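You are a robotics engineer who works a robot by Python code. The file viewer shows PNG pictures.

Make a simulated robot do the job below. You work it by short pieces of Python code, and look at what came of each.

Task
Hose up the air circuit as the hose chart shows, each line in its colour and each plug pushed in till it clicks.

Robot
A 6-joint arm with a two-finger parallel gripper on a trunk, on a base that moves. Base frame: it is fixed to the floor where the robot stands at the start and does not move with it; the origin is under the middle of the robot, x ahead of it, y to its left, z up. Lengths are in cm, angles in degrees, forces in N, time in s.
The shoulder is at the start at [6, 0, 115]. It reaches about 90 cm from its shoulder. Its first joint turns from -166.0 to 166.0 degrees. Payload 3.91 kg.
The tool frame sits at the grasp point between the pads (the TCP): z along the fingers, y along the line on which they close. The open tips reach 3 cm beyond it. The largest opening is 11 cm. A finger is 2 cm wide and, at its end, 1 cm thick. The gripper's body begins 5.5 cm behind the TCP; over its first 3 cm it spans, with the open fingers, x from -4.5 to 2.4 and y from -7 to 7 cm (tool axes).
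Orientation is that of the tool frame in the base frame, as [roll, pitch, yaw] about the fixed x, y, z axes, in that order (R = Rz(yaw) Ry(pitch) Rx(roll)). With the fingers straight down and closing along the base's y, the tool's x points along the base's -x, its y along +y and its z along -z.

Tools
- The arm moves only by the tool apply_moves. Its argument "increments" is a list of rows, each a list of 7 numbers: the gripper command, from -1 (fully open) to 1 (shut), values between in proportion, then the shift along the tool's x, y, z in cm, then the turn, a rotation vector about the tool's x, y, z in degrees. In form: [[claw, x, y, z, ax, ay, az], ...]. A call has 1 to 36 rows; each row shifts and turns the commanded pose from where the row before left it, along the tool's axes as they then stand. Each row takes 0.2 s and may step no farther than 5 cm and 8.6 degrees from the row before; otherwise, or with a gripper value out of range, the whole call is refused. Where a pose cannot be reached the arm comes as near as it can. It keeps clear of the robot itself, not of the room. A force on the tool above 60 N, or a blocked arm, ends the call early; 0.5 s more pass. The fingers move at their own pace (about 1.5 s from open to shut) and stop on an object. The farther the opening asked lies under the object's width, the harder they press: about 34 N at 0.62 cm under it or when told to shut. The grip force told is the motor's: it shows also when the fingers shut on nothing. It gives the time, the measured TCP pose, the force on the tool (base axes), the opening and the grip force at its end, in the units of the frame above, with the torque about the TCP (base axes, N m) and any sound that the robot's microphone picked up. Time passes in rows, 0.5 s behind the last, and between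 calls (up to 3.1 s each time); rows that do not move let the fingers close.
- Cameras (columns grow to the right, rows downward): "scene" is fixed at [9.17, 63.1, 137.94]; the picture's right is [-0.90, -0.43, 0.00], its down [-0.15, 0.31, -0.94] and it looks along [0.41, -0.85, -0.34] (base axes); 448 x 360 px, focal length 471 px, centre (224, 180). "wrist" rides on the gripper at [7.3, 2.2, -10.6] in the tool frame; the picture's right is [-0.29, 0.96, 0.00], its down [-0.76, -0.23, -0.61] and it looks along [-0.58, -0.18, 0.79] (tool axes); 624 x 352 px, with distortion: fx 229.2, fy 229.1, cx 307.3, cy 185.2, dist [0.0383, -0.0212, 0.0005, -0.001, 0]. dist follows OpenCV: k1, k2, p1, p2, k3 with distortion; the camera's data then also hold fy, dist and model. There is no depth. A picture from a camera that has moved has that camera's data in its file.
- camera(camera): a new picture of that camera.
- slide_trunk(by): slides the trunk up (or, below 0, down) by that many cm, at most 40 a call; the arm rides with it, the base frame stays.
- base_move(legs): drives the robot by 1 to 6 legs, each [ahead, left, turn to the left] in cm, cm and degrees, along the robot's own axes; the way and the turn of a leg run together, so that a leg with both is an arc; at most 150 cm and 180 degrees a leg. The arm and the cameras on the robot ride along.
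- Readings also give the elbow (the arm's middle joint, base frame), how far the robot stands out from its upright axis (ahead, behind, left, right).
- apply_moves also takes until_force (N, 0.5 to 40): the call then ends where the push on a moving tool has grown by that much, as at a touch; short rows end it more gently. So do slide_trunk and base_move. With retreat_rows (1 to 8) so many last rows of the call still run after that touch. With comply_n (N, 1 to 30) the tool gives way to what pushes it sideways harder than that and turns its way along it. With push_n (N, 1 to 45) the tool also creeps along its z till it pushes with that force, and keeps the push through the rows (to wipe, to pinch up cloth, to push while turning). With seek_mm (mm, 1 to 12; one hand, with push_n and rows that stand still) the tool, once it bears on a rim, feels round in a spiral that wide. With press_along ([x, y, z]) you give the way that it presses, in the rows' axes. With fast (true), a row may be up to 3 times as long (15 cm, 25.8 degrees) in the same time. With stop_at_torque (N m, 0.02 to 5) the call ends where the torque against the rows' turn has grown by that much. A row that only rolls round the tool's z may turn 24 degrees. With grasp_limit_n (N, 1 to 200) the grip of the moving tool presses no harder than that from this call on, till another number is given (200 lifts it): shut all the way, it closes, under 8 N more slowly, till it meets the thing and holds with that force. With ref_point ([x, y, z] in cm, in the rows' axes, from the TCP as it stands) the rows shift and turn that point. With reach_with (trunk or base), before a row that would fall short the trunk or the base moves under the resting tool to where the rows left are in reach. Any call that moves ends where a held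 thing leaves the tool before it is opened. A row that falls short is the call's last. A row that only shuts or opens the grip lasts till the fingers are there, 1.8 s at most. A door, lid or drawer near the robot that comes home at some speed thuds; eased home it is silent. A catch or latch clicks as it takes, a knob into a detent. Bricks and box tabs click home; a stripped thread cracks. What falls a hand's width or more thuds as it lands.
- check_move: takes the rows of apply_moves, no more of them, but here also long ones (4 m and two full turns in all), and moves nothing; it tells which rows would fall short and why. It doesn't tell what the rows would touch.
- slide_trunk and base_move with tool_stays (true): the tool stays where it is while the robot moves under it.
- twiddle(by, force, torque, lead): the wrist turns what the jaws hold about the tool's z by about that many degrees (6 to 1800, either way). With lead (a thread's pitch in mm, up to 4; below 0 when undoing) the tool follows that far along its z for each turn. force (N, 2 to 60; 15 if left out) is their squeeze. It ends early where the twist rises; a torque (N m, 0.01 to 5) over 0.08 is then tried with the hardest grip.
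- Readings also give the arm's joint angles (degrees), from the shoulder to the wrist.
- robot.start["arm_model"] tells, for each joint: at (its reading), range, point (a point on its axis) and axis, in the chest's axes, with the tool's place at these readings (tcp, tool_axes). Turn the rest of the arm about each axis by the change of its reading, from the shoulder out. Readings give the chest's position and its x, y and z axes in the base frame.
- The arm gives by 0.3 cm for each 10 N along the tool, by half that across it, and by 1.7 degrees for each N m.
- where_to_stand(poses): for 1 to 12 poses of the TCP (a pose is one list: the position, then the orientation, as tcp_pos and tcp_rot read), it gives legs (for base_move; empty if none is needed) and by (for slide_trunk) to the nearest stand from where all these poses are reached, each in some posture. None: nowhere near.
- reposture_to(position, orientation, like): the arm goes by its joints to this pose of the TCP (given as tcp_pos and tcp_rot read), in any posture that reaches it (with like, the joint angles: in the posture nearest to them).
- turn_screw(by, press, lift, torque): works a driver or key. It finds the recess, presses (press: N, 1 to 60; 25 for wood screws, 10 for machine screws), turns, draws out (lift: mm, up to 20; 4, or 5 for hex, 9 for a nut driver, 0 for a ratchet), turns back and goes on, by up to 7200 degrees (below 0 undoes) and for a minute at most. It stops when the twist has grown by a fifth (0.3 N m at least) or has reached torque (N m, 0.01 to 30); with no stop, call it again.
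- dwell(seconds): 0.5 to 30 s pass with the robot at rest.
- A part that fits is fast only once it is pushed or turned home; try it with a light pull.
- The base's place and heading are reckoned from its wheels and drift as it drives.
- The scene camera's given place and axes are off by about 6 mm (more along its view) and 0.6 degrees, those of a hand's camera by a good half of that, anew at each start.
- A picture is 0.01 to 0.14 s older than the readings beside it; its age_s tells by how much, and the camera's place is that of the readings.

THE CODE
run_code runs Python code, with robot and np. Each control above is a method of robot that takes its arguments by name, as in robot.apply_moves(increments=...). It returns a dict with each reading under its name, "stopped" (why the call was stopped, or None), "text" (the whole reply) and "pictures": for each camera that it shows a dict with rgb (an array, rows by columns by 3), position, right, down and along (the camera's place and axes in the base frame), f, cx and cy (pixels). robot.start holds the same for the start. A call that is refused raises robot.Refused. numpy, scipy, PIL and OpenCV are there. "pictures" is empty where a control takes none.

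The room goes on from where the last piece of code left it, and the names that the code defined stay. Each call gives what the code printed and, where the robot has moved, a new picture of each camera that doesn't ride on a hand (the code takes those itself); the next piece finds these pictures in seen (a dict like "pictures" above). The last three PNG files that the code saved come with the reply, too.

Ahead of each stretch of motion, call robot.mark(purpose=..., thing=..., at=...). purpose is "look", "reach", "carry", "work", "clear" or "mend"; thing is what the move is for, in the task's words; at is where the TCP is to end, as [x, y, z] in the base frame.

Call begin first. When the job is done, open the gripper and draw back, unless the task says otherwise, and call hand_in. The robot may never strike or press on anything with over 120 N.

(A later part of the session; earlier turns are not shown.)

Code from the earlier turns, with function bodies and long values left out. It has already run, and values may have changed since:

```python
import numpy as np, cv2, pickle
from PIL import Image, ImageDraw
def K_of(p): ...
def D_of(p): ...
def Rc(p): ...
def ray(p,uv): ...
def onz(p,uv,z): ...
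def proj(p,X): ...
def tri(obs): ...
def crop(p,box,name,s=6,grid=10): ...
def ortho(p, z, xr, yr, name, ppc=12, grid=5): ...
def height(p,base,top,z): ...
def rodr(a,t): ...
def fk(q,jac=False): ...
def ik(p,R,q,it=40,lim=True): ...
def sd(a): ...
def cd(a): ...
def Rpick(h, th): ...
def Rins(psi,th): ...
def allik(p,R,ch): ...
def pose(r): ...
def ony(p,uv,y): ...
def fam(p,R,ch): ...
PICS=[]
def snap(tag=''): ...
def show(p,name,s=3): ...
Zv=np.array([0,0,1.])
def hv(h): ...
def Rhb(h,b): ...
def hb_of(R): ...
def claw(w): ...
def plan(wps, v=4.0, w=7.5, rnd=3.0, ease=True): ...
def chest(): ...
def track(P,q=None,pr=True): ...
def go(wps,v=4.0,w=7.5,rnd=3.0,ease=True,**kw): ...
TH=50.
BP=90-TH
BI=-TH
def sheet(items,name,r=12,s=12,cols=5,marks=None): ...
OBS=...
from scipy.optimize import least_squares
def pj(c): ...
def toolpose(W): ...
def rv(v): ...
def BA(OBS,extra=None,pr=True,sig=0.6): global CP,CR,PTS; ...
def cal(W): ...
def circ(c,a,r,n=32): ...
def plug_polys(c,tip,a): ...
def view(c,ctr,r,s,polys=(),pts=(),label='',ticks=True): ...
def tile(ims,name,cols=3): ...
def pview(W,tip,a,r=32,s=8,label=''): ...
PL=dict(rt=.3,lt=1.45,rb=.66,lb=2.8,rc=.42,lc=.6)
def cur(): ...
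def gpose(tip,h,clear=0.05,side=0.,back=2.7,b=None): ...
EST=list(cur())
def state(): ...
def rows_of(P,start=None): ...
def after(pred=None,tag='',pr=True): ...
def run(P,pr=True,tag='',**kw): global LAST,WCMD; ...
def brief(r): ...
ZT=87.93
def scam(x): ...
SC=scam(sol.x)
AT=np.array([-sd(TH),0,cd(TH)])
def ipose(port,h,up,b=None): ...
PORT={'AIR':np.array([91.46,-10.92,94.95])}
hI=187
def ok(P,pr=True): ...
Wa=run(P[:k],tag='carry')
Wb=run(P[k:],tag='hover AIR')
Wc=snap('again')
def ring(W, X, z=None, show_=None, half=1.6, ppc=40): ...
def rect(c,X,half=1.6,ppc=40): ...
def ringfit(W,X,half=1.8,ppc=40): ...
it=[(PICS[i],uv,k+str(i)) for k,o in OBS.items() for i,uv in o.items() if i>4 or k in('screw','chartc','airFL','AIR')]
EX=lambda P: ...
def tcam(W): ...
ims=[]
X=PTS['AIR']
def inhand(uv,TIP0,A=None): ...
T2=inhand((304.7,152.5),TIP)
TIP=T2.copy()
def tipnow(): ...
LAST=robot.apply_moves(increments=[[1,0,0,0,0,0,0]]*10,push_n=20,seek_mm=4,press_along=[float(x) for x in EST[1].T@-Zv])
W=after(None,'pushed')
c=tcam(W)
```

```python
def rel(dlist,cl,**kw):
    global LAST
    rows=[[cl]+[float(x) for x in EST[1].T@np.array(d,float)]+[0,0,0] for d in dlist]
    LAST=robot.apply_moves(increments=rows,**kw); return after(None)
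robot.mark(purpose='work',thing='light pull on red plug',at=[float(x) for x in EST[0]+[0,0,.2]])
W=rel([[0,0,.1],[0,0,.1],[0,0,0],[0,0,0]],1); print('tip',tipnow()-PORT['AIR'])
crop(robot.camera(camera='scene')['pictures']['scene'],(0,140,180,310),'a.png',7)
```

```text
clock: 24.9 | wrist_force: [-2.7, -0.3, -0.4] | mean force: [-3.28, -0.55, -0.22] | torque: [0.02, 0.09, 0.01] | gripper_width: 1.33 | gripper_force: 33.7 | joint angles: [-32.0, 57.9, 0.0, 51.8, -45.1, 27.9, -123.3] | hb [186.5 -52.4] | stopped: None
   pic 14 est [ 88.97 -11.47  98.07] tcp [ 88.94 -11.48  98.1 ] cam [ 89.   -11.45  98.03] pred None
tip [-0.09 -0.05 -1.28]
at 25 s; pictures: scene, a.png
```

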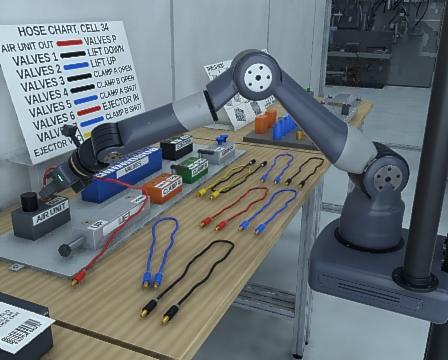

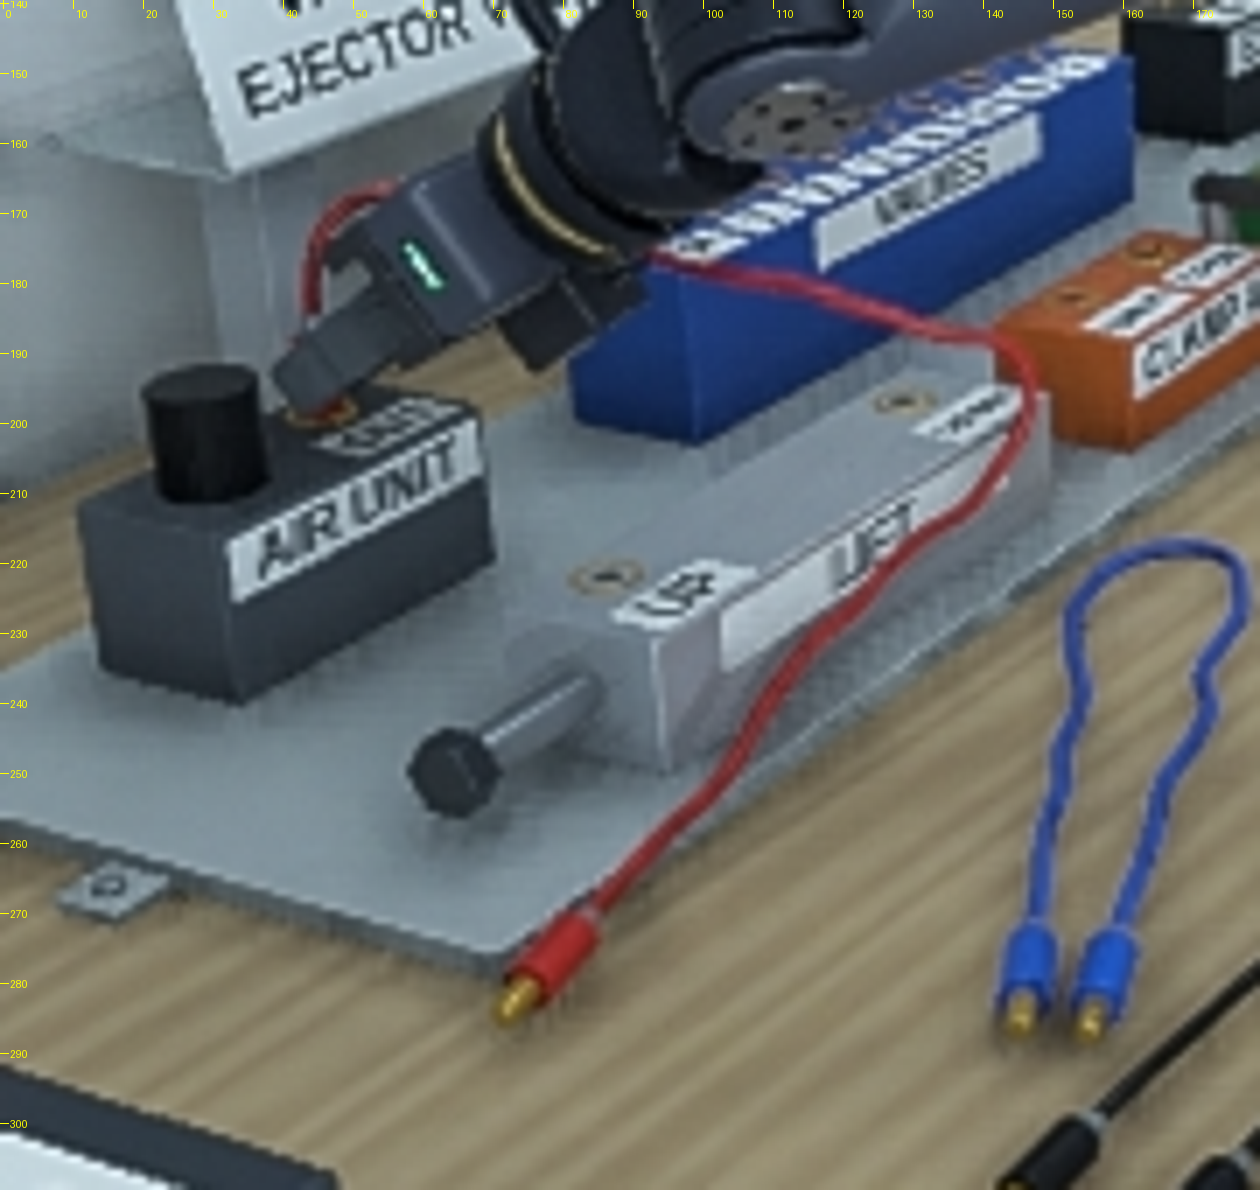

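```python
W=rel([[0,0,.125],[0,0,.125],[0,0,0],[0,0,0]],1); print('tip',tipnow()-PORT['AIR'])
c=tcam(W); tile([view(c,(308,160),50,8,plug_polys(c,TIP,AT))],'b.png')
```

```text
clock: 25.8 | wrist_force: [-2.3, 0.3, -5.1] | mean force: [-2.71, 0.45, -4.18] | torque: [0.01, 0.18, 0.02] | gripper_width: 1.33 | gripper_force: 33.7 | joint angles: [-32.0, 57.9, 0.0, 51.6, -44.1, 28.2, -124.1] | hb [186.6 -52. ] | stopped: None
   pic 15 est [ 89.02 -11.47  98.16] tcp [ 88.97 -11.48  98.12] cam [ 89.07 -11.46  98.21] pred None
tip [-0.07 -0.06 -1.2 ]
at 26 s; pictures: scene, b.png
```

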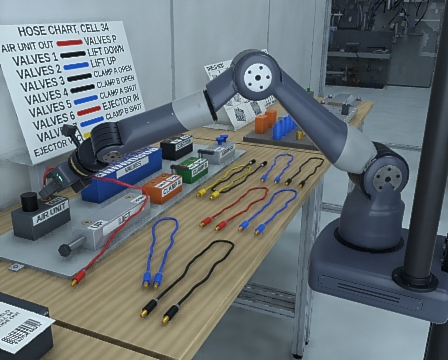

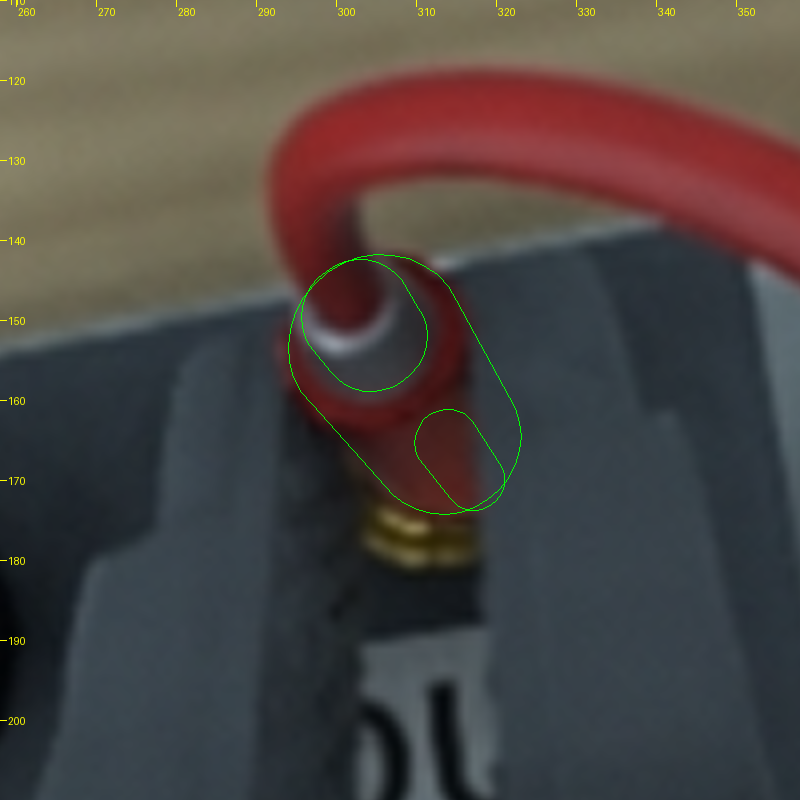

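```python
def scene():
    c=dict(SC); c['rgb']=robot.camera(camera='scene')['pictures']['scene']['rgb']; return c
ZP=ZT+0.7
def lying(c,uvtip,uvcol,z=None):
    z=ZP if z is None else z
    t=onz(c,uvtip,z); k=onz(c,uvcol,z); d=t-k; return t,np.degrees(np.arctan2(d[1],d[0])),np.linalg.norm(d)
t,h,L=lying(SC,(72,283.5),(84,269.7)); print(t,h,L)
G=gpose(t,h); pre=G+[0,0,4]-2*hv(h)
s0=state(); z=EST[1][:,2]
P=np.r_[[[*(s0[:3]-[0,0,.1]),s0[3],s0[4],2.4]]*2,plan([[*(s0[:3]-5*z+[0,0,.5]),s0[3],s0[4],2.4],[75,-7,104,165,-24,2.4],[67,-2,101,132,10,2.4],[*pre,h,BP,2.4]])]
P[:,5]=2.4
ok(P)
robot.mark(purpose='clear',thing='red plug in AIR UNIT OUT',at=[float(x) for x in P[4][:3]])
k=5
Wa=run(P[:k],tag='left AIR')
robot.mark(purpose='reach',thing='other plug of red hose',at=[float(x) for x in G])
EST[:]=[P[k-1][:3].copy(),Rhb(*P[k-1][3:5])]
Wb=run(P[k:],tag='pre R1b')
show(Wa,'a.png',2); show(Wb,'b.png',2); tile([pview(Wb,t,hv(h),r=60,s=8)],'c.png')
```

```text
[67.69  7.07 88.63] 105.83156565773588 5.037657021254164
rows 21 err 0.00 min [ -42.   49.   32.  -44.   28. -124.] max [-32.  59.  58.  43.  90. -88.] step [ 2.  5.  4.  6. 10.  5.] end [-33.  59.  49.  43.  66. -90.]
clock: 27.8 | wrist_force: [-0.3, 0.3, 0.1] | torque: [0.01, -0.01, 0.0] | gripper_width: 2.44 | gripper_force: 0.1 | joint angles: [-37.2, 49.3, 0.0, 55.7, -36.4, 43.6, -123.8] | hb [179.8 -43.6] | stopped: None
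   pic 16 est [ 81.89 -10.27 102.47] tcp [ 81.87 -10.15 102.46] cam [ 81.93 -10.28 102.54] pred [ 81.88 -10.33 102.45]
clock: 31.5 | wrist_force: [-0.3, 0.4, 0.6] | torque: [0.04, -0.01, -0.01] | gripper_width: 2.44 | gripper_force: 0.0 | joint angles: [-33.1, 58.9, 0.0, 49.4, 42.4, 65.2, -90.2] | hb [105.7  39.7] | stopped: None
   pic 17 est [69.47  0.75 95.06] tcp [69.41  0.84 95.22] cam [69.45  0.77 95.16] pred [69.5   0.69 94.92]
at 31 s; pictures: scene, a.png, b.png, c.png
```

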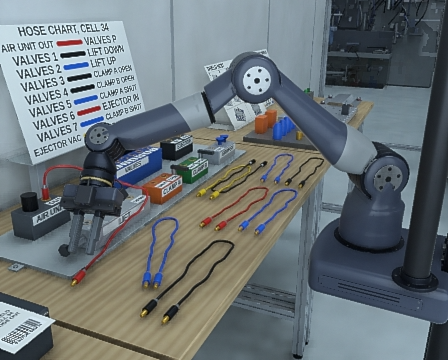

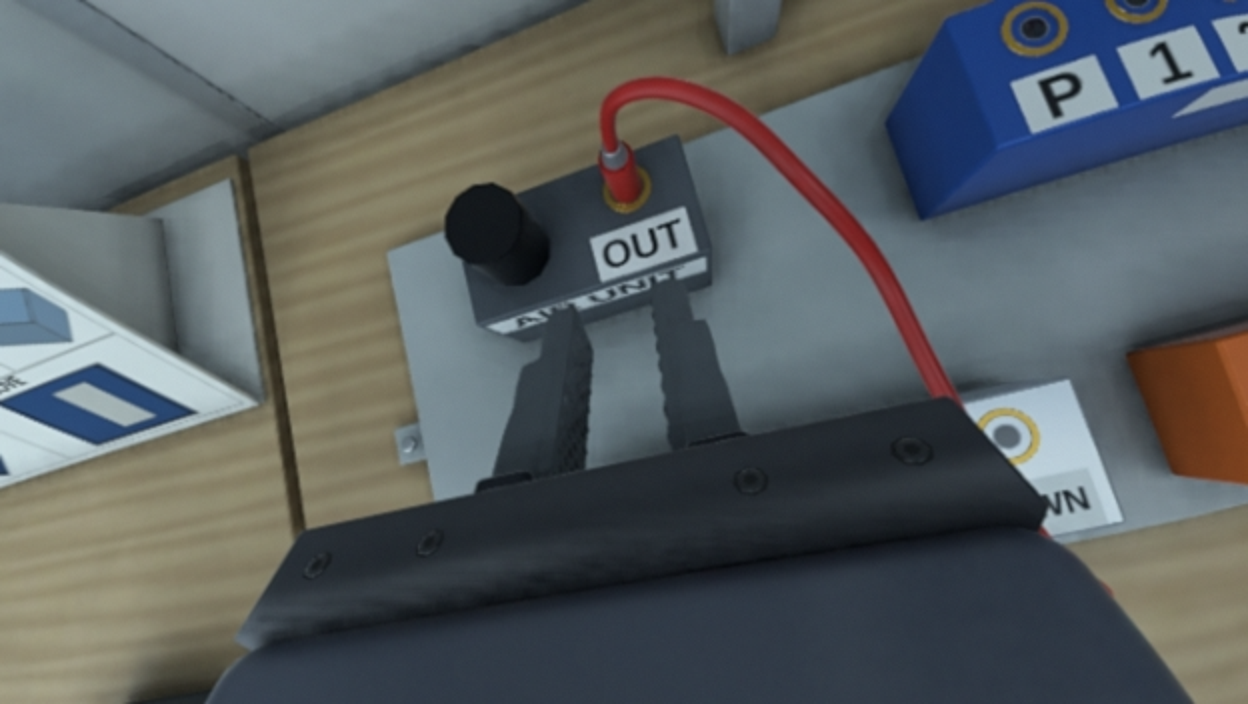

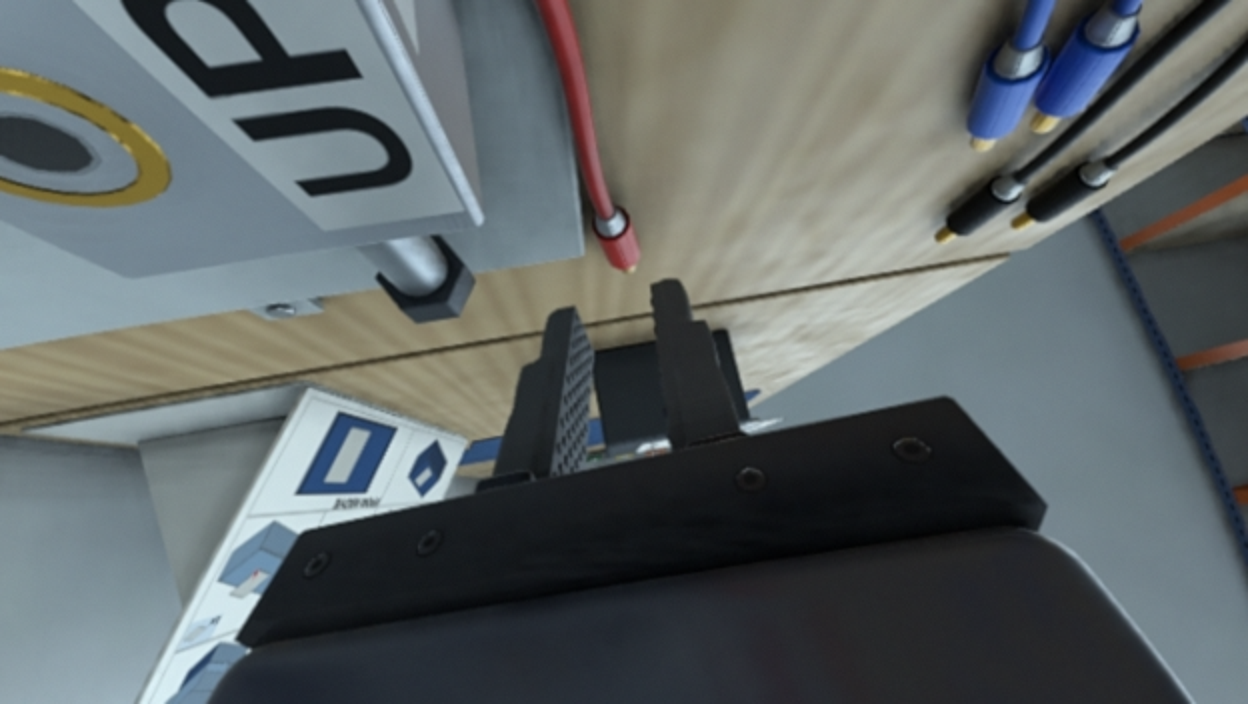

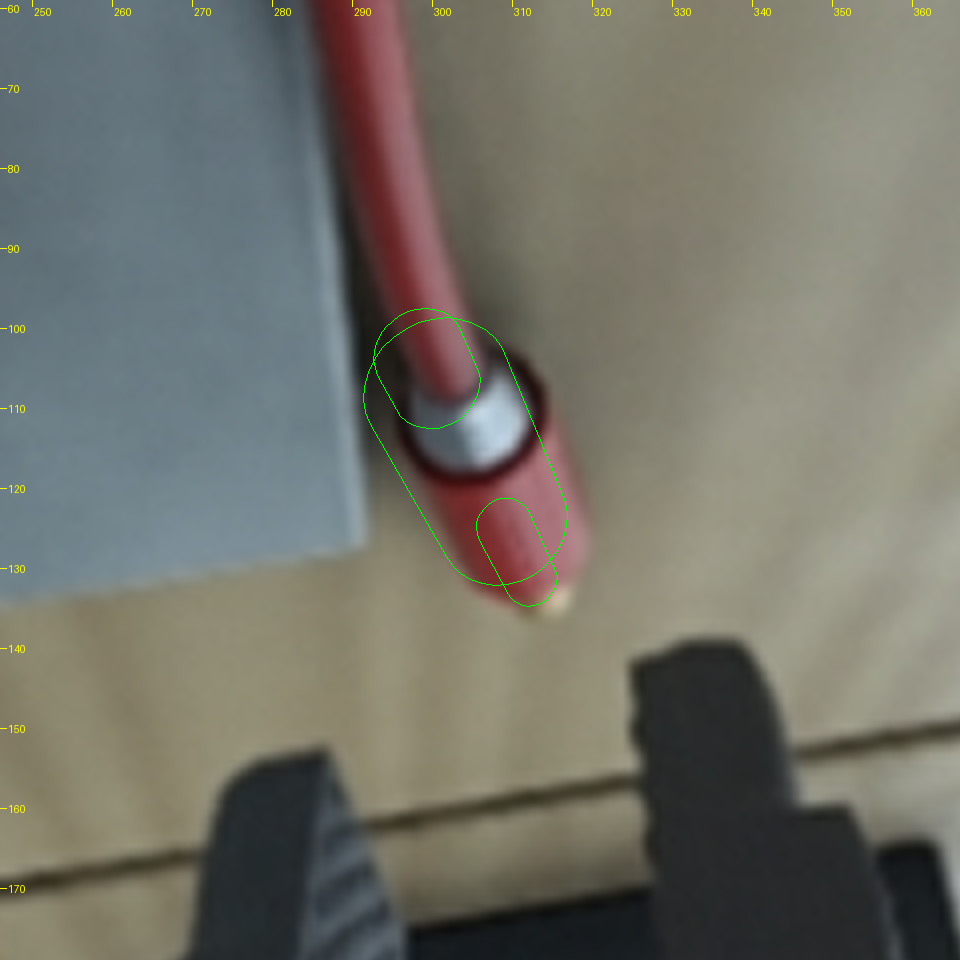

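```python
from scipy.ndimage import map_coordinates, gaussian_filter
from scipy.optimize import minimize
def chan(rgb,col):
    f=rgb.astype(float); r,g,b=f[...,0],f[...,1],f[...,2]; s=r+g+b+30
    return {'red':(r-g)/s*600,'blue':(b-r)/s*400,'black':-np.log(s)*60,'yellow':(g-b)/s*600}[col]
def outline(c,P,n=60):
    H=cv2.convexHull(proj(c,P).astype(np.float32))[:,0].astype(float); H=np.r_[H,H[:1]]
    s=np.r_[0,np.cumsum(np.linalg.norm(np.diff(H,axis=0),axis=1))]; t=np.linspace(0,s[-1],n,endpoint=False)
    Q=np.stack([np.interp(t,s,H[:,i]) for i in (0,1)],1); T=np.roll(Q,-1,0)-np.roll(Q,1,0); T/=np.linalg.norm(T,axis=1)[:,None]; N=np.stack([T[:,1],-T[:,0]],1)
    if ((Q-Q.mean(0))*N).sum()<0: N=-N
    return Q,N
def samp(I,Q): return map_coordinates(I,[Q[:,1],Q[:,0]],order=1,mode='nearest')
RB={'red':.7,'blue':.7,'black':.68,'yellow':.7}
def fitplug(Ws,t,h,col,span=0.6,dh=10,z=None):
    z=ZT+RB[col] if z is None else z
    cs=[cal(W) for W in Ws]; Is=[gaussian_filter(chan(c['rgb'],col),.6) for c in cs]; Bs=[gaussian_filter(c['rgb'].astype(float).mean(2),.6) for c in cs]
    def sc(x,d=1.0):
        a=hv(x[2]*10); tp=np.array([x[0],x[1],z]); S=0
        for c,I in zip(cs,Is):
            Q,N=outline(c,np.r_[circ(tp-1.45*a,a,RB[col],20),circ(tp-4.25*a,a,RB[col],20)])
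            S+=np.tanh((samp(I,Q-d*N)-samp(I,Q+d*N))/60).mean()
        return -S
    cand=[(sc(x,2.),tuple(x)) for x in [np.array([t[0]+i,t[1]+j,(h+k)/10]) for i in np.linspace(-span,span,7) for j in np.linspace(-span,span,7) for k in (-dh,0,dh)]]
    cand.sort(); best=None
    for _,x in cand[:3]:
        x=np.array(x); r=minimize(sc,x,method='Nelder-Mead',options=dict(xatol=.005,fatol=1e-4,initial_simplex=np.r_[[x],x+.15*np.eye(3)]))
        if best is None or r.fun<best.fun: best=r
    x=best.x; return np.array([x[0],x[1],z]),x[2]*10,-best.fun
t2,h2,sc_=fitplug([Wb],t,h,'red'); print(t2,h2,sc_)
c=cal(Wb); print(onz(c,(291,127),88.74),onz(c,(286.5,70),88.74),onz(c,(304.7,110.7),ZP)+4.25*hv(h2))
print(fitplug([PICS[4]],PTS['R1a'],110,'red'),fitplug([PICS[5]],PTS['R1a'],110,'red'),fitplug([PICS[3]],PTS['R1a'],110,'red'))
tile([pview(Wb,t2,hv(h2),r=35,s=8)],'c.png')
```

```text
[67.37  7.39 88.63] 106.53770466541687 0.5172541657447147
[69.66  5.46 88.74] [69.72 -1.   88.74] [67.31  7.57 88.63]
(array([63.28, 10.5 , 88.63]), np.float64(111.05730524136162), np.float64(0.5881277853499802)) (array([63.15, 10.81, 88.63]), np.float64(110.29257064367388), np.float64(0.5817370854625536)) (array([63.32, 10.93, 88.63]), np.float64(105.9221940120853), np.float64(0.7929317552201476))
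at 31 s; pictures: c.png
```

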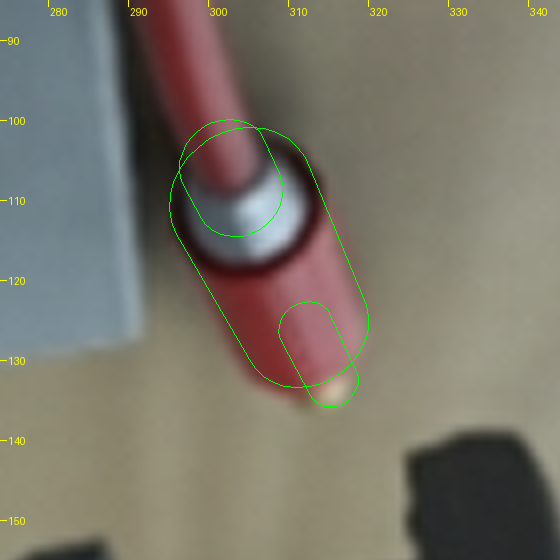

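```python
t2=np.array([67.34,7.5,ZP]); h=106.5
G=gpose(t2,h,clear=0.05,side=1.2)
robot.mark(purpose='reach',thing='other plug of red hose',at=[float(x) for x in G])
P=np.array([[*gpose(t2,h,clear=cl,side=sd_,back=bk),h,BP,2.4] for cl,sd_,bk in [(3,.1,3.8),(1.8,.1,3.0),(1.15,.15,2.7),(.97,.3,2.7),(.95,.75,2.7),(.92,1.15,2.7),(.6,1.2,2.7),(.25,1.2,2.7),(.05,1.2,2.7)]])
W=run(P,until_force=6)
print('lowest corner z',EST[0][2]-3*cd(BP)-sd(BP))
c=tcam(W); tile([view(c,(305,155),45,7,plug_polys(c,TIP,AT))],'b.png')
```

```text
clock: 34.6 | wrist_force: [-0.7, 1.3, 1.9] | torque: [0.1, 0.05, -0.03] | gripper_width: 2.44 | gripper_force: 0.1 | joint angles: [-35.5, 61.8, 0.0, 51.6, 44.6, 60.7, -93.0] | hb [106.6  40.1] | stopped: None
   pic 18 est [67.5   2.77 90.93] tcp [67.53  2.8  90.93] cam [67.47  2.85 90.97] pred [67.5   2.72 90.92]
lowest corner z 87.99353764589989
at 35 s; pictures: scene, b.png
```

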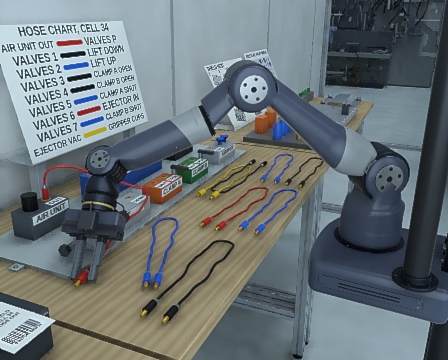

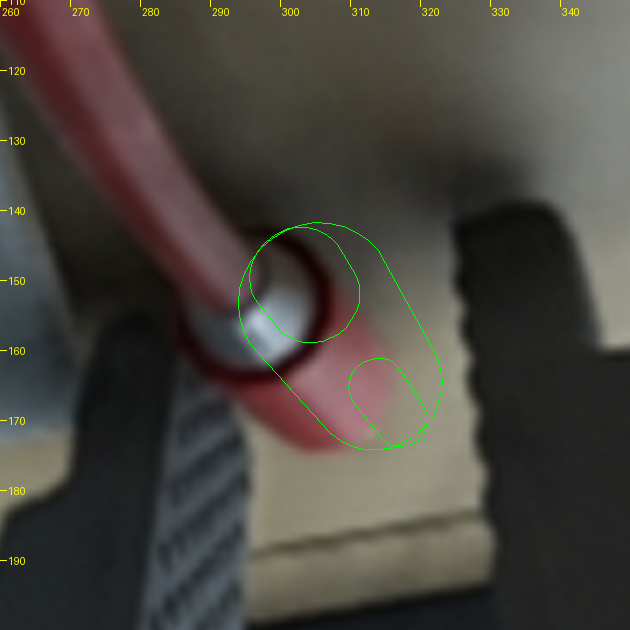

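```python
s_=state(); s_[5]=0; s_[2]+=0.03
W=run(np.array([s_]),tag='grip R1b')
def addring(nm,i,X=None):
    X=PORT[nm] if X is None else X
    Q,u,r0,sc,im=ringfit(PICS[i],X); OBS.setdefault(nm,{})[i]=tuple(u); return Q,r0,sc,im
PORT['P']=np.array([91.9,-28,96.]); PORT['V1']=np.array([92,-31.85,96.]); PORT['DOWN']=PTS['DOWN']; PORT['UP']=PTS['UP']
for nm,i in (('P',11),('P',16),('DOWN',16)): print(nm,i,addring(nm,i)[:3])
print(tri([(cal(PICS[i]),uv) for i,uv in OBS['P'].items()]))
c=tcam(W); im0=view(c,(305,155),30,8,plug_polys(c,TIP,AT))
hI=178
H=ipose(PORT['P'],hI,3.5)+4.5*hv(hI)
s0=state()
P=plan([[*(s0[:3]+[-.5,-1.5,7]),s0[3]+4,BP-6,0],[68,-12,104,140,2,0],[77,-23,106,170,-35,0],[*H,hI,BI,0]])
ok(P)
robot.mark(purpose='carry',thing='red hose plug to VALVES P',at=[float(x) for x in ipose(PORT['P'],hI,0)])
W=run(P,tag='pre P'); show(W,'a.png',2)
c=tcam(W); tile([im0,view(c,(305,155),30,8,plug_polys(c,TIP,AT))],'b.png')
```

```text
clock: 35.3 | wrist_force: [-1.1, -0.2, 2.1] | torque: [0.01, 0.12, 0.0] | gripper_width: 1.33 | gripper_force: 34.3 | joint angles: [-35.3, 61.9, 0.0, 51.5, 44.7, 61.0, -93.1] | hb [106.6  40.1] | stopped: None
   pic 19 est [67.57  2.68 90.94] tcp [67.7   2.62 90.88] cam [67.57  2.56 90.95] pred [67.5   2.77 90.96]
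P 11 (array([ 91.84, -27.96,  96.  ]), np.float64(0.9750000000000002), np.float64(24.74889074644257))
P 16 (array([ 91.86, -27.91,  96.  ]), np.float64(0.9750000000000002), np.float64(20.64047225756794))
DOWN 16 (array([ 76.65, -23.68,  93.55]), np.float64(1.0000000000000002), np.float64(20.227143066248946))
(array([ 91.82, -27.88,  96.07]), [array([-0.4,  0. ]), array([ 0.4, -0.1])])
rows 17 err 0.00 min [ -36.   35.   45.  -41.   25. -129.] max [-20.  62.  73.  45.  86. -87.] step [ 4.  3.  4.  6. 10.  5.] end [ -20.   40.   73.  -41.   25. -128.]
clock: 39.1 | wrist_force: [0.2, 0.3, -0.4] | torque: [-0.03, 0.03, 0.02] | gripper_width: 1.33 | gripper_force: 34.0 | joint angles: [-20.5, 39.9, 0.0, 72.2, -40.5, 25.4, -128.3] | hb [178.  -49.9] | stopped: None
   pic 20 est [ 85.24 -27.72 104.13] tcp [ 85.32 -27.69 104.05] cam [ 85.34 -27.66 104.12] pred [ 85.16 -27.77 104.17]
at 39 s; pictures: scene, a.png, b.png
```

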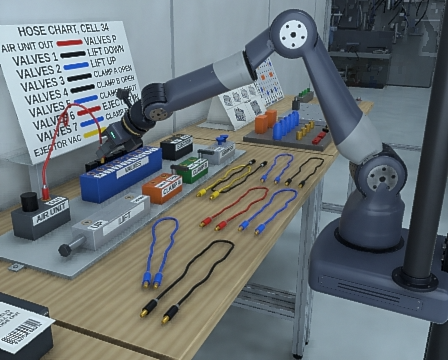

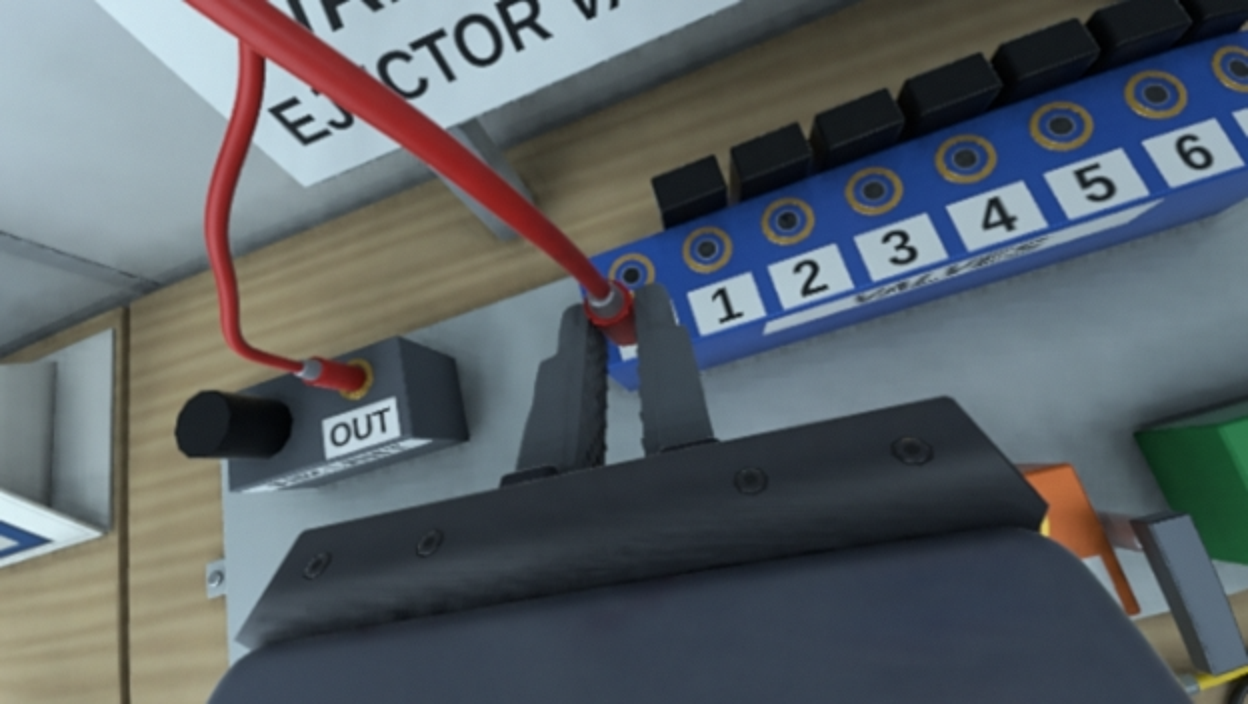

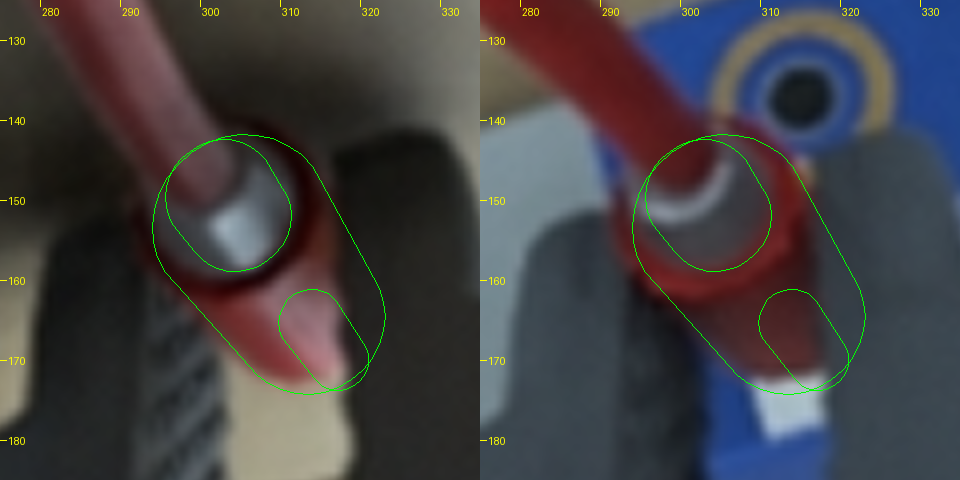

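```python
TIPN=TIP.copy(); NT=np.array([-cd(TH),0,-sd(TH)])
def inhand2(uv):
    c=tcam(PICS[-1]); f=lambda x:np.r_[(proj(c,TIPN+x[0]*AT+x[1]*NT+[0,x[2],0]-4.25*AT)-uv)/.4,x/[.35,.07,.025]]
    x=least_squares(f,np.zeros(3)).x; print('inhand axial,perp,y',x); return TIPN+x[0]*AT+x[1]*NT+[0,x[2],0]
TIP=inhand2((303,151))
VN=['P']+['V%d'%i for i in range(1,8)]
for j,nm in enumerate(VN): PORT[nm]=np.array([91.85+.13*j,-27.95-3.8*j,96.])
for nm in VN[:7]: print(nm,addring(nm,20)[:3])
print(addring('V1',11)[:3]); print(ringfit(PICS[20],PORT['V7'])[:4])
OB=lambda:{k:o for k,o in OBS.items() if len(o)>1}
EX0=EX; EX=lambda P:EX0(P)+[(P['P'][2]-P['V1'][2])/.02]
_=BA(OB(),EX,pr=False); print(CP,{k:PTS[k] for k in('P','V1','AIR','DOWN','UP')})
for nm in VN[:7]: PORT[nm]=onz(cal(PICS[20]),OBS[nm][20],PTS['P'][2]); print(nm,PORT[nm])
```

```text
inhand axial,perp,y [-0.35  0.02 -0.02]
P (array([ 91.96, -27.96,  96.  ]), np.float64(0.9750000000000002), np.float64(8.287555406234947))
V1 (array([ 92.07, -31.76,  96.  ]), np.float64(0.9750000000000002), np.float64(13.247765198864942))
V2 (array([ 92.17, -35.59,  96.  ]), np.float64(0.9750000000000002), np.float64(14.88879645340418))
V3 (array([ 92.28, -39.41,  96.  ]), np.float64(0.9750000000000002), np.float64(16.45828918426414))
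V4 (array([ 92.38, -43.24,  96.  ]), np.float64(1.0000000000000002), np.float64(17.2510265495985))
V5 (array([ 92.49, -47.06,  96.  ]), np.float64(0.9750000000000002), np.float64(17.981594638464042))
V6 (array([ 92.62, -50.89,  96.  ]), np.float64(1.0000000000000002), np.float64(17.770092268291098))
(array([ 91.94, -31.76,  96.  ]), np.float64(0.9750000000000002), np.float64(23.073315228744825))
(array([ 92.72, -54.71,  96.  ]), array([618.99,  33.85]), np.float64(0.9750000000000002), np.float64(9.650035013751214))
[  7.74   2.2  -10.64] {'P': array([ 91.87, -27.94,  95.99]), 'V1': array([ 91.98, -31.75,  95.99]), 'AIR': array([ 91.49, -11.19,  94.79]), 'DOWN': array([ 76.65, -23.66,  93.58]), 'UP': array([76.16, -7.7 , 93.58])}
P [ 91.96 -27.96  95.99]
V1 [ 92.07 -31.76  95.99]
V2 [ 92.17 -35.59  95.99]
V3 [ 92.28 -39.42  95.99]
V4 [ 92.39 -43.25  95.99]
V5 [ 92.5  -47.07  95.99]
V6 [ 92.63 -50.9   95.99]
at 39 s; pictures: none, as the robot has not moved
```

```python
def cal(W):
    if 'tcp' not in W: return W
    p,R=W['est'] if 'est' in W else toolpose(W); c=dict(W); c['position']=p+R@CP; M=R@CR; c['right'],c['down'],c['along']=M.T; return c
PORT['V7']=np.array([92.72,-54.71,96.])
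for nm in VN: PORT[nm]=PORT[nm]-[0.08,0,0]
def fl(v): return [float(x) for x in v]
DONE={}
def insert(nm,X,hI,name,over=None,push=20):
    global LAST
    robot.mark(purpose='carry',thing=name,at=fl(ipose(X,hI,0.45)))
    t=tipnow(); wps=[[*ipose(X,hI,0.45),hI,BI,0]]
    if np.hypot(*(t-X)[:2])>1: wps=[[*ipose(X,hI,over or min(2.2,t[2]-X[2])),hI,BI,0]]+wps
    go(wps,v=2.2,rnd=0.6,pr=False); print('over',tipnow()-X,'F',LAST['wrist_force'])
    robot.mark(purpose='work',thing='push in '+name,at=fl(ipose(X,hI,-1.3)))
    LAST=robot.apply_moves(increments=[[1,0,0,0,0,0,0]]*10,push_n=push,seek_mm=4,press_along=fl(EST[1].T@-Zv))
    txt=LAST['text']; W=after(None,'pushed '+nm,pr=False); brief(LAST); print('tip',tipnow()-X)
    if 'snap' in txt or 'click' in txt:
        robot.mark(purpose='work',thing='light pull on '+name,at=fl(EST[0]+[0,0,.1]))
        u=(4.5+max(LAST['wrist_force'][2],0))/17
        LAST=robot.apply_moves(increments=[[1]+fl(EST[1].T@Zv*min(u,.6)/2)+[0,0,0]]*2+[[1,0,0,0,0,0,0]]*2)
        W=after(None,'pulled '+nm,pr=False); print('PULL',LAST.get('mean force'),'tip',tipnow()-X,[l for l in LAST['text'].split('\n') if 'heard' in l]); DONE[nm]=X
    return W
X=ringfit(PICS[20],PORT['P'])[0]; print(X)
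W=insert('P',X,hI,'red plug, VALVES P')
c=tcam(W); tile([view(c,(308,160),35,6,plug_polys(c,TIP,AT))],'b.png')
```

```text
[ 91.89 -27.97  95.99]
over [ 0.02 -0.08  0.5 ] F [-0.3, 0.0, -1.6]
clock: 47.0 | wrist_force: [-2.1, 0.8, 2.9] | mean force: [-0.78, -0.28, 7.0] | torque: [0.03, 0.1, 0.04] | gripper_width: 1.33 | gripper_force: 33.8 | joint angles: [-19.3, 49.4, 0.0, 67.2, -53.8, 20.7, -115.3] | the tool went since the first touch: [-0.28, 0.23, -1.44] | heard: snap | stopped in row 10: it sank and bears again, or is held from two sides; the commanded pose is now the measured one | hb [177.5 -52.7] | stopped: stopped in row 10: it sank and bears again, or is held from two sides; the commanded pose is now the measured one
tip [-0.05  0.14 -1.5 ]
PULL [-2.3, 0.5, -4.15] tip [ 0.01  0.09 -1.52] []
at 48 s; pictures: scene, b.png
```

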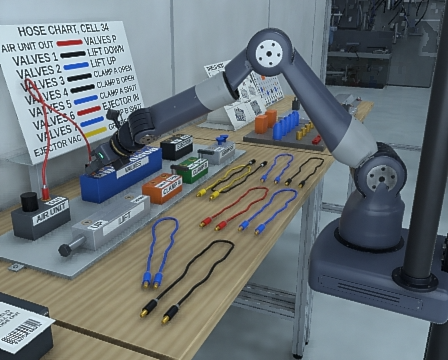

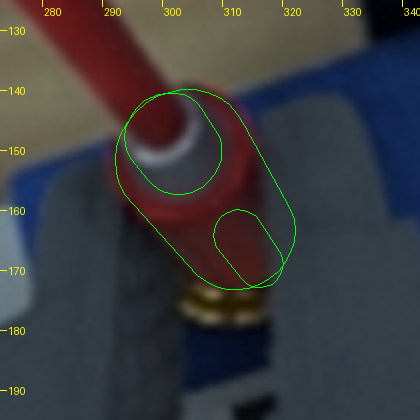

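```python
def leave_and_reach(t,h,mids,left,thing,op=2.6,back=5,up=3.5,split=True,b=None,hold=2):
    b=BP if b is None else b
    G=gpose(t,h,b=b); pre=G+[0,0,up]-1.5*hv(h)
    s0=state(); z=EST[1][:,2]
    P=np.r_[[[*(s0[:3]-[0,0,.1]),s0[3],s0[4],2.4]]*hold,plan([[*(s0[:3]-back*z+[0,0,.5]),s0[3],s0[4],2.4]]+[[*m,op] for m in mids]+[[*pre,h,b,op]],rnd=2.0)]
    P[:hold+3,5]=2.4
    ok(P)
    robot.mark(purpose='clear',thing=left,at=fl(P[hold+1][:3]))
    k=hold+2
    Wa=run(P[:k],tag='left',pr=False); EST[:]=[P[k-1][:3].copy(),Rhb(*P[k-1][3:5])]
    robot.mark(purpose='reach',thing=thing,at=fl(G))
    Wb=run(P[k:],tag='pre grasp'); return Wa,Wb
def small(p,name,s=1.6):
    im=Image.fromarray(p['rgb']); im.resize((int(im.width*s),int(im.height*s)),Image.BICUBIC).save(name)
def two(A,B,name,s=1.4):
    ims=[Image.fromarray(p['rgb']).resize((int(p['rgb'].shape[1]*s),int(p['rgb'].shape[0]*s)),Image.BICUBIC) for p in (A,B)]; tile(ims,name,2)
t=PTS['K1b']+0.1*hv(93); h=93
Wa,Wb=leave_and_reach(t,h,[[68,-17,106,150,-15]],'red plug in VALVES P','black hose plug')
t2,h2,sc_=fitplug([Wb,PICS[3],PICS[2]],t,h,'black',span=.3,dh=3); print(t2,h2,sc_); t3,h3,sc_=fitplug([Wb],t,h,'black',span=.3,dh=3); print(t3,h3,sc_)
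two(Wa,Wb,'a.png'); tile([pview(Wb,t2,hv(h2),r=30,s=7),pview(Wb,t3,hv(h3),r=30,s=7)],'c.png')
```

```text
rows 21 err 0.01 min [ -50.   36.   62.  -53.   21. -121.] max [-19.  50.  89.  54.  79. -79.] step [ 3.  5.  4. 10. 10.  5.] end [-50.  39.  89.  54.  34. -86.]
clock: 52.8 | wrist_force: [0.0, -0.1, -0.4] | torque: [-0.01, 0.0, -0.01] | gripper_width: 2.53 | gripper_force: 0.0 | joint angles: [-49.6, 39.2, 0.0, 88.4, 53.7, 33.4, -85.9] | hb [93.1 39.8] | stopped: None
   pic 25 est [50.95  3.21 94.44] tcp [51.    3.33 94.46] cam [51.07  3.12 94.45] pred [50.86  3.2  94.42]
[50.56  9.31 88.61] 92.20057836955176 1.1178579045510644
[50.52  9.46 88.61] 92.59209230480079 0.3564622406871102
at 53 s; pictures: scene, a.png, c.png
```

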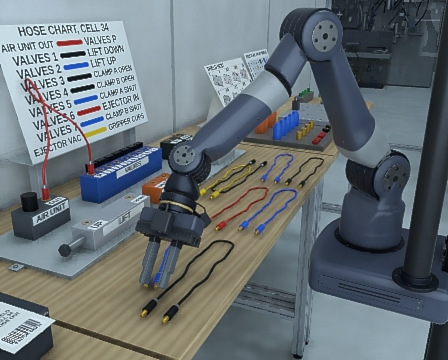

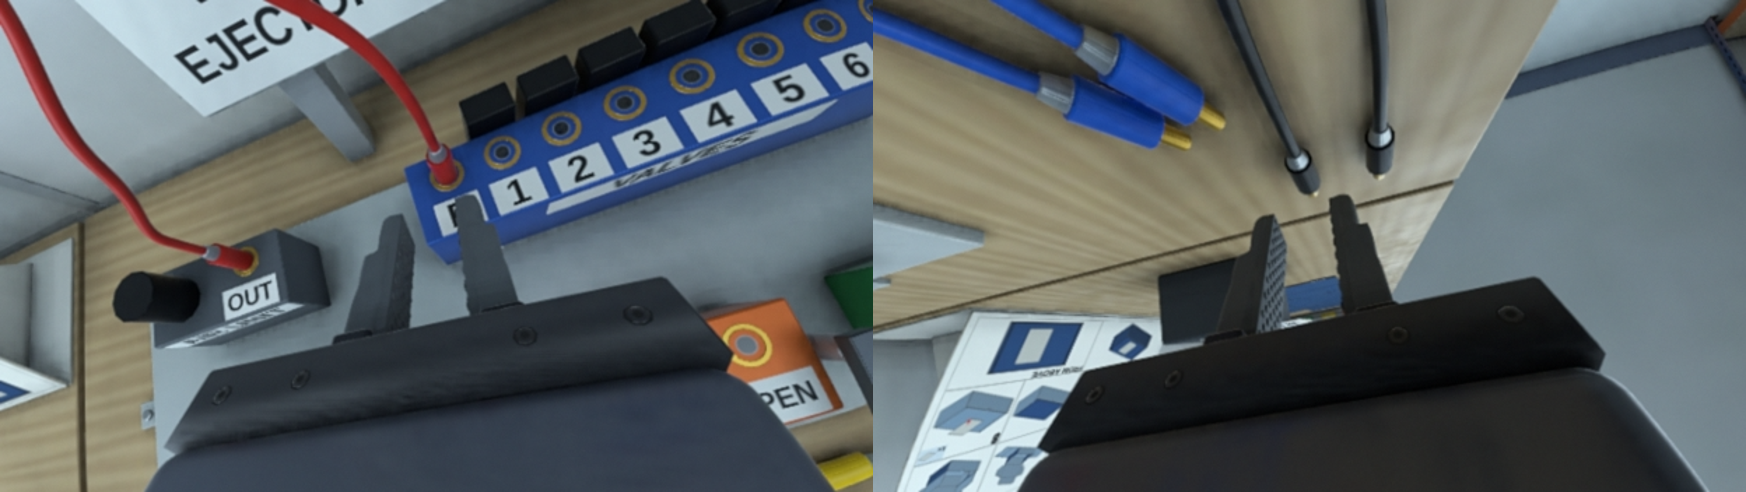

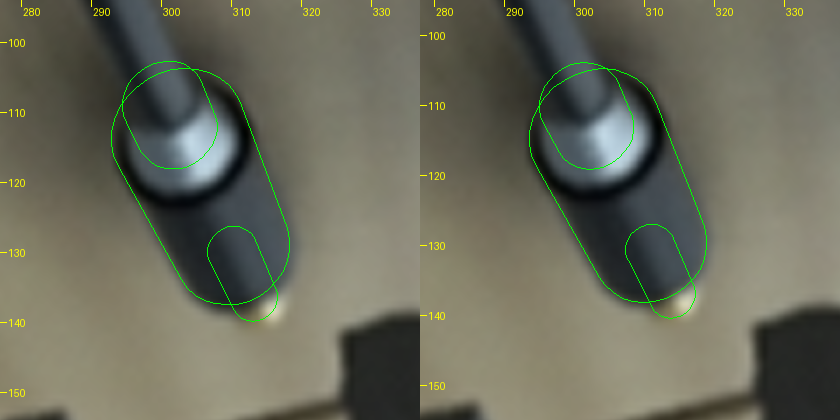

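```python
def grasp(t,h,thing,op=2.6,side=0.,clear=0.07,b=None,back=2.7,**kw):
    b=BP if b is None else b
    G=gpose(t,h,clear=clear,side=side,b=b,back=back); robot.mark(purpose='reach',thing=thing,at=fl(G))
    P=np.array([[*gpose(t,h,clear=cl,side=side,back=back+bk,b=b),h,b,op] for cl,bk in [(2.4,.6),(1.2,.05),(.5,0),(.2,0),(clear,0),(clear,0),(clear,0)]]); P[-1,5]=0
    W=run(P,tag='grip',**kw); print('lowest corner z',EST[0][2]-3*cd(b)-sd(b))
    if not 1.15<LAST['gripper_width']<1.5: raise Exception('bad grip')
    return W
def handview(W,r=30,s=7): c=tcam(W); return view(c,(305,155),r,s,plug_polys(c,TIP,AT))
def carry(X,hI,mids,name,short=5.2,up=3.0,lift=7):
    H=ipose(X,hI,up)+short*hv(hI); s0=state()
    P=plan([[*(s0[:3]+[0,0,lift]-1.5*hv(s0[3])),s0[3]+4*np.sign(hI-s0[3]),s0[4]-6,0]]+[[*m,0] for m in mids]+[[*H,hI,BI,0]])
    ok(P); robot.mark(purpose='carry',thing=name,at=fl(ipose(X,hI,0)))
    return run(P,tag='pre port')
def portview(W,nm):
    Q,u,r0,sc,im=ringfit(W,PORT[nm]); print(nm,'ring',Q,'vs',PORT[nm],'r0 %.3f score %.1f'%(r0,sc)); return Q,im
TIP=TIPN.copy()
Wg=grasp(np.array([50.54,9.4,ZP]),92.5,'black hose plug')
hI=180
W=carry(PORT['DOWN'],hI,[[56,-9,103,135,0]],'black plug to LIFT DOWN')
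X,im=portview(W,'DOWN'); small(W,'a.png'); tile([handview(Wg),handview(W),im],'b.png')
```

```text
clock: 54.5 | wrist_force: [0.1, 0.8, -0.5] | mean force: [-0.05, 0.26, -0.24] | torque: [0.03, 0.0, -0.02] | gripper_width: 1.33 | gripper_force: 33.9 | joint angles: [-51.0, 44.0, 0.0, 87.3, 59.1, 30.4, -90.6] | hb [92.7 40. ] | stopped: None
   pic 26 est [50.78  4.69 91.01] tcp [50.85  4.51 91.09] cam [50.77  4.68 91.08] pred [50.74  4.78 90.94]
lowest corner z 88.07235794777135
rows 19 err 0.01 min [ -51.   26.   71.  -74.   25. -103.] max [-33.  44. 102.  59.  75. -72.] step [ 3.  4.  4. 13.  9.  9.] end [-33.  26. 102. -74.  25. -85.]
clock: 58.8 | wrist_force: [0.9, -0.1, 0.3] | torque: [0.02, 0.01, 0.0] | gripper_width: 1.33 | gripper_force: 33.5 | joint angles: [-33.8, 25.6, 0.0, 101.7, -73.7, 25.7, -85.4] | hb [179.9 -50. ] | stopped: None
   pic 27 est [ 69.14 -23.65 101.17] tcp [ 69.04 -23.58 101.1 ] cam [ 69.12 -23.71 101.11] pred [ 69.2  -23.65 101.23]
DOWN ring [ 76.78 -23.63  93.55] vs [ 76.64 -23.64  93.55] r0 0.975 score 13.8
at 59 s; pictures: scene, a.png, b.png
```

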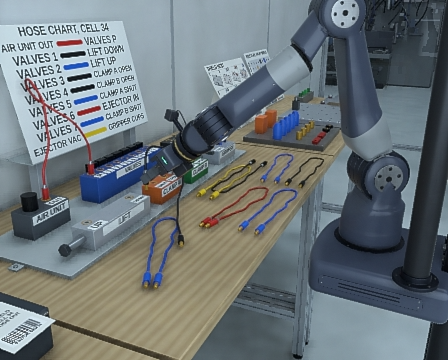

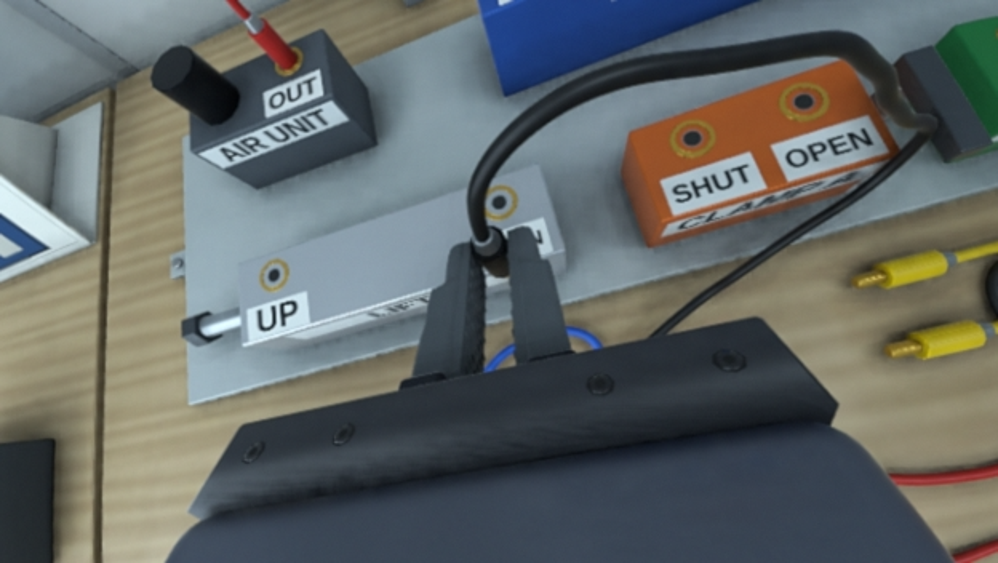

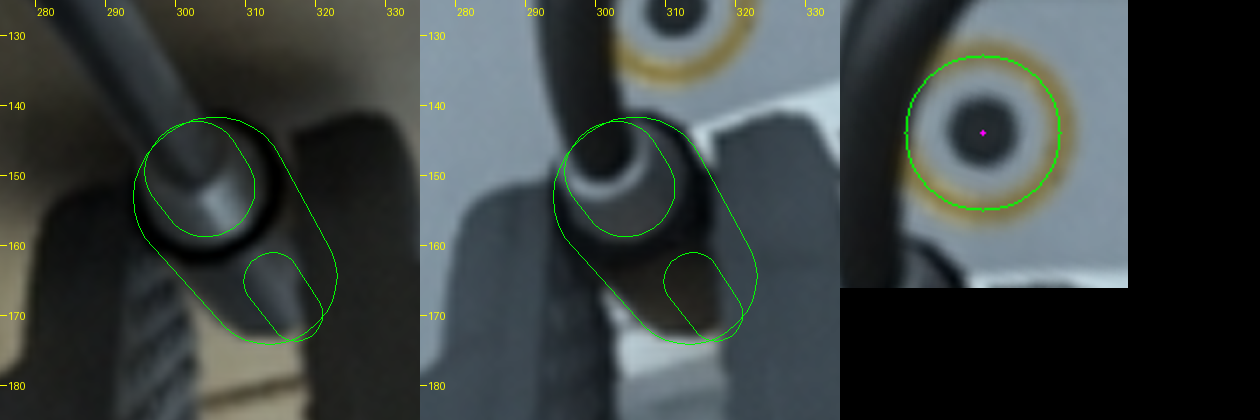

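```python
TIP=inhand2((304.3,151.7))
PORT['ASHUT']=np.array([77.2,-34.9,93.3]); PORT['AOPEN']=np.array([77.4,-40.5,93.3])
for nm in ('ASHUT','AOPEN','UP','DOWN'): print(nm,addring(nm,27)[:3])
print(addring('AOPEN',24)[:3]); 
OBS['ASHUT'][2]=(307.7,227.3); OBS['AOPEN'][2]=(287.3,232.3)
for nm in ('ASHUT','AOPEN'): print(tri([(cal(PICS[i]),uv) for i,uv in OBS[nm].items()]))
W=insert('DOWN',X,hI,'black plug, LIFT DOWN')
S=scene(); crop(S,(120,130,260,300),'a.png',6); small(W,'b.png')
```

```text
inhand axial,perp,y [-0.11 -0.   -0.  ]
ASHUT (array([ 77.21, -34.94,  93.3 ]), np.float64(1.0500000000000003), np.float64(16.64773191643657))
AOPEN (array([ 77.59, -40.74,  93.3 ]), np.float64(1.0000000000000002), np.float64(17.278428737752773))
UP (array([76.28, -7.58, 93.55]), np.float64(0.9750000000000002), np.float64(13.987371174705363))
DOWN (array([ 76.78, -23.63,  93.55]), np.float64(0.9750000000000002), np.float64(13.782316323601242))
(array([ 77.21, -40.71,  93.3 ]), np.float64(0.9750000000000002), np.float64(19.974256780918747))
(array([ 77.1 , -34.87,  93.54]), [array([ 0.4, -0.3]), array([ 0.1, -0.1])])
(array([ 77.31, -40.52,  93.59]), [array([0.5, 1.1]), array([-0.7, -0.5]), array([0.1, 0.3])])
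over [-0.05  0.07  0.4 ] F [-0.5, 0.4, 0.2]
clock: 64.8 | wrist_force: [-1.3, -1.0, 2.6] | mean force: [-0.85, -1.31, 6.63] | torque: [0.02, 0.01, 0.0] | gripper_width: 1.33 | gripper_force: 34.6 | joint angles: [-30.9, 36.6, 0.0, 96.3, -94.4, 24.7, -66.0] | the tool went since the first touch: [-0.17, 0.05, -1.04] | heard: snap | stopped in row 10: it sank and bears again, or is held from two sides; the commanded pose is now the measured one | hb [179.2 -53.4] | stopped: stopped in row 10: it sank and bears again, or is held from two sides; the commanded pose is now the measured one
tip [ 0.   -0.04 -1.27]
PULL [-2.12, 0.3, -7.71] tip [-0.06 -0.07 -1.36] []
at 66 s; pictures: scene, a.png, b.png
```

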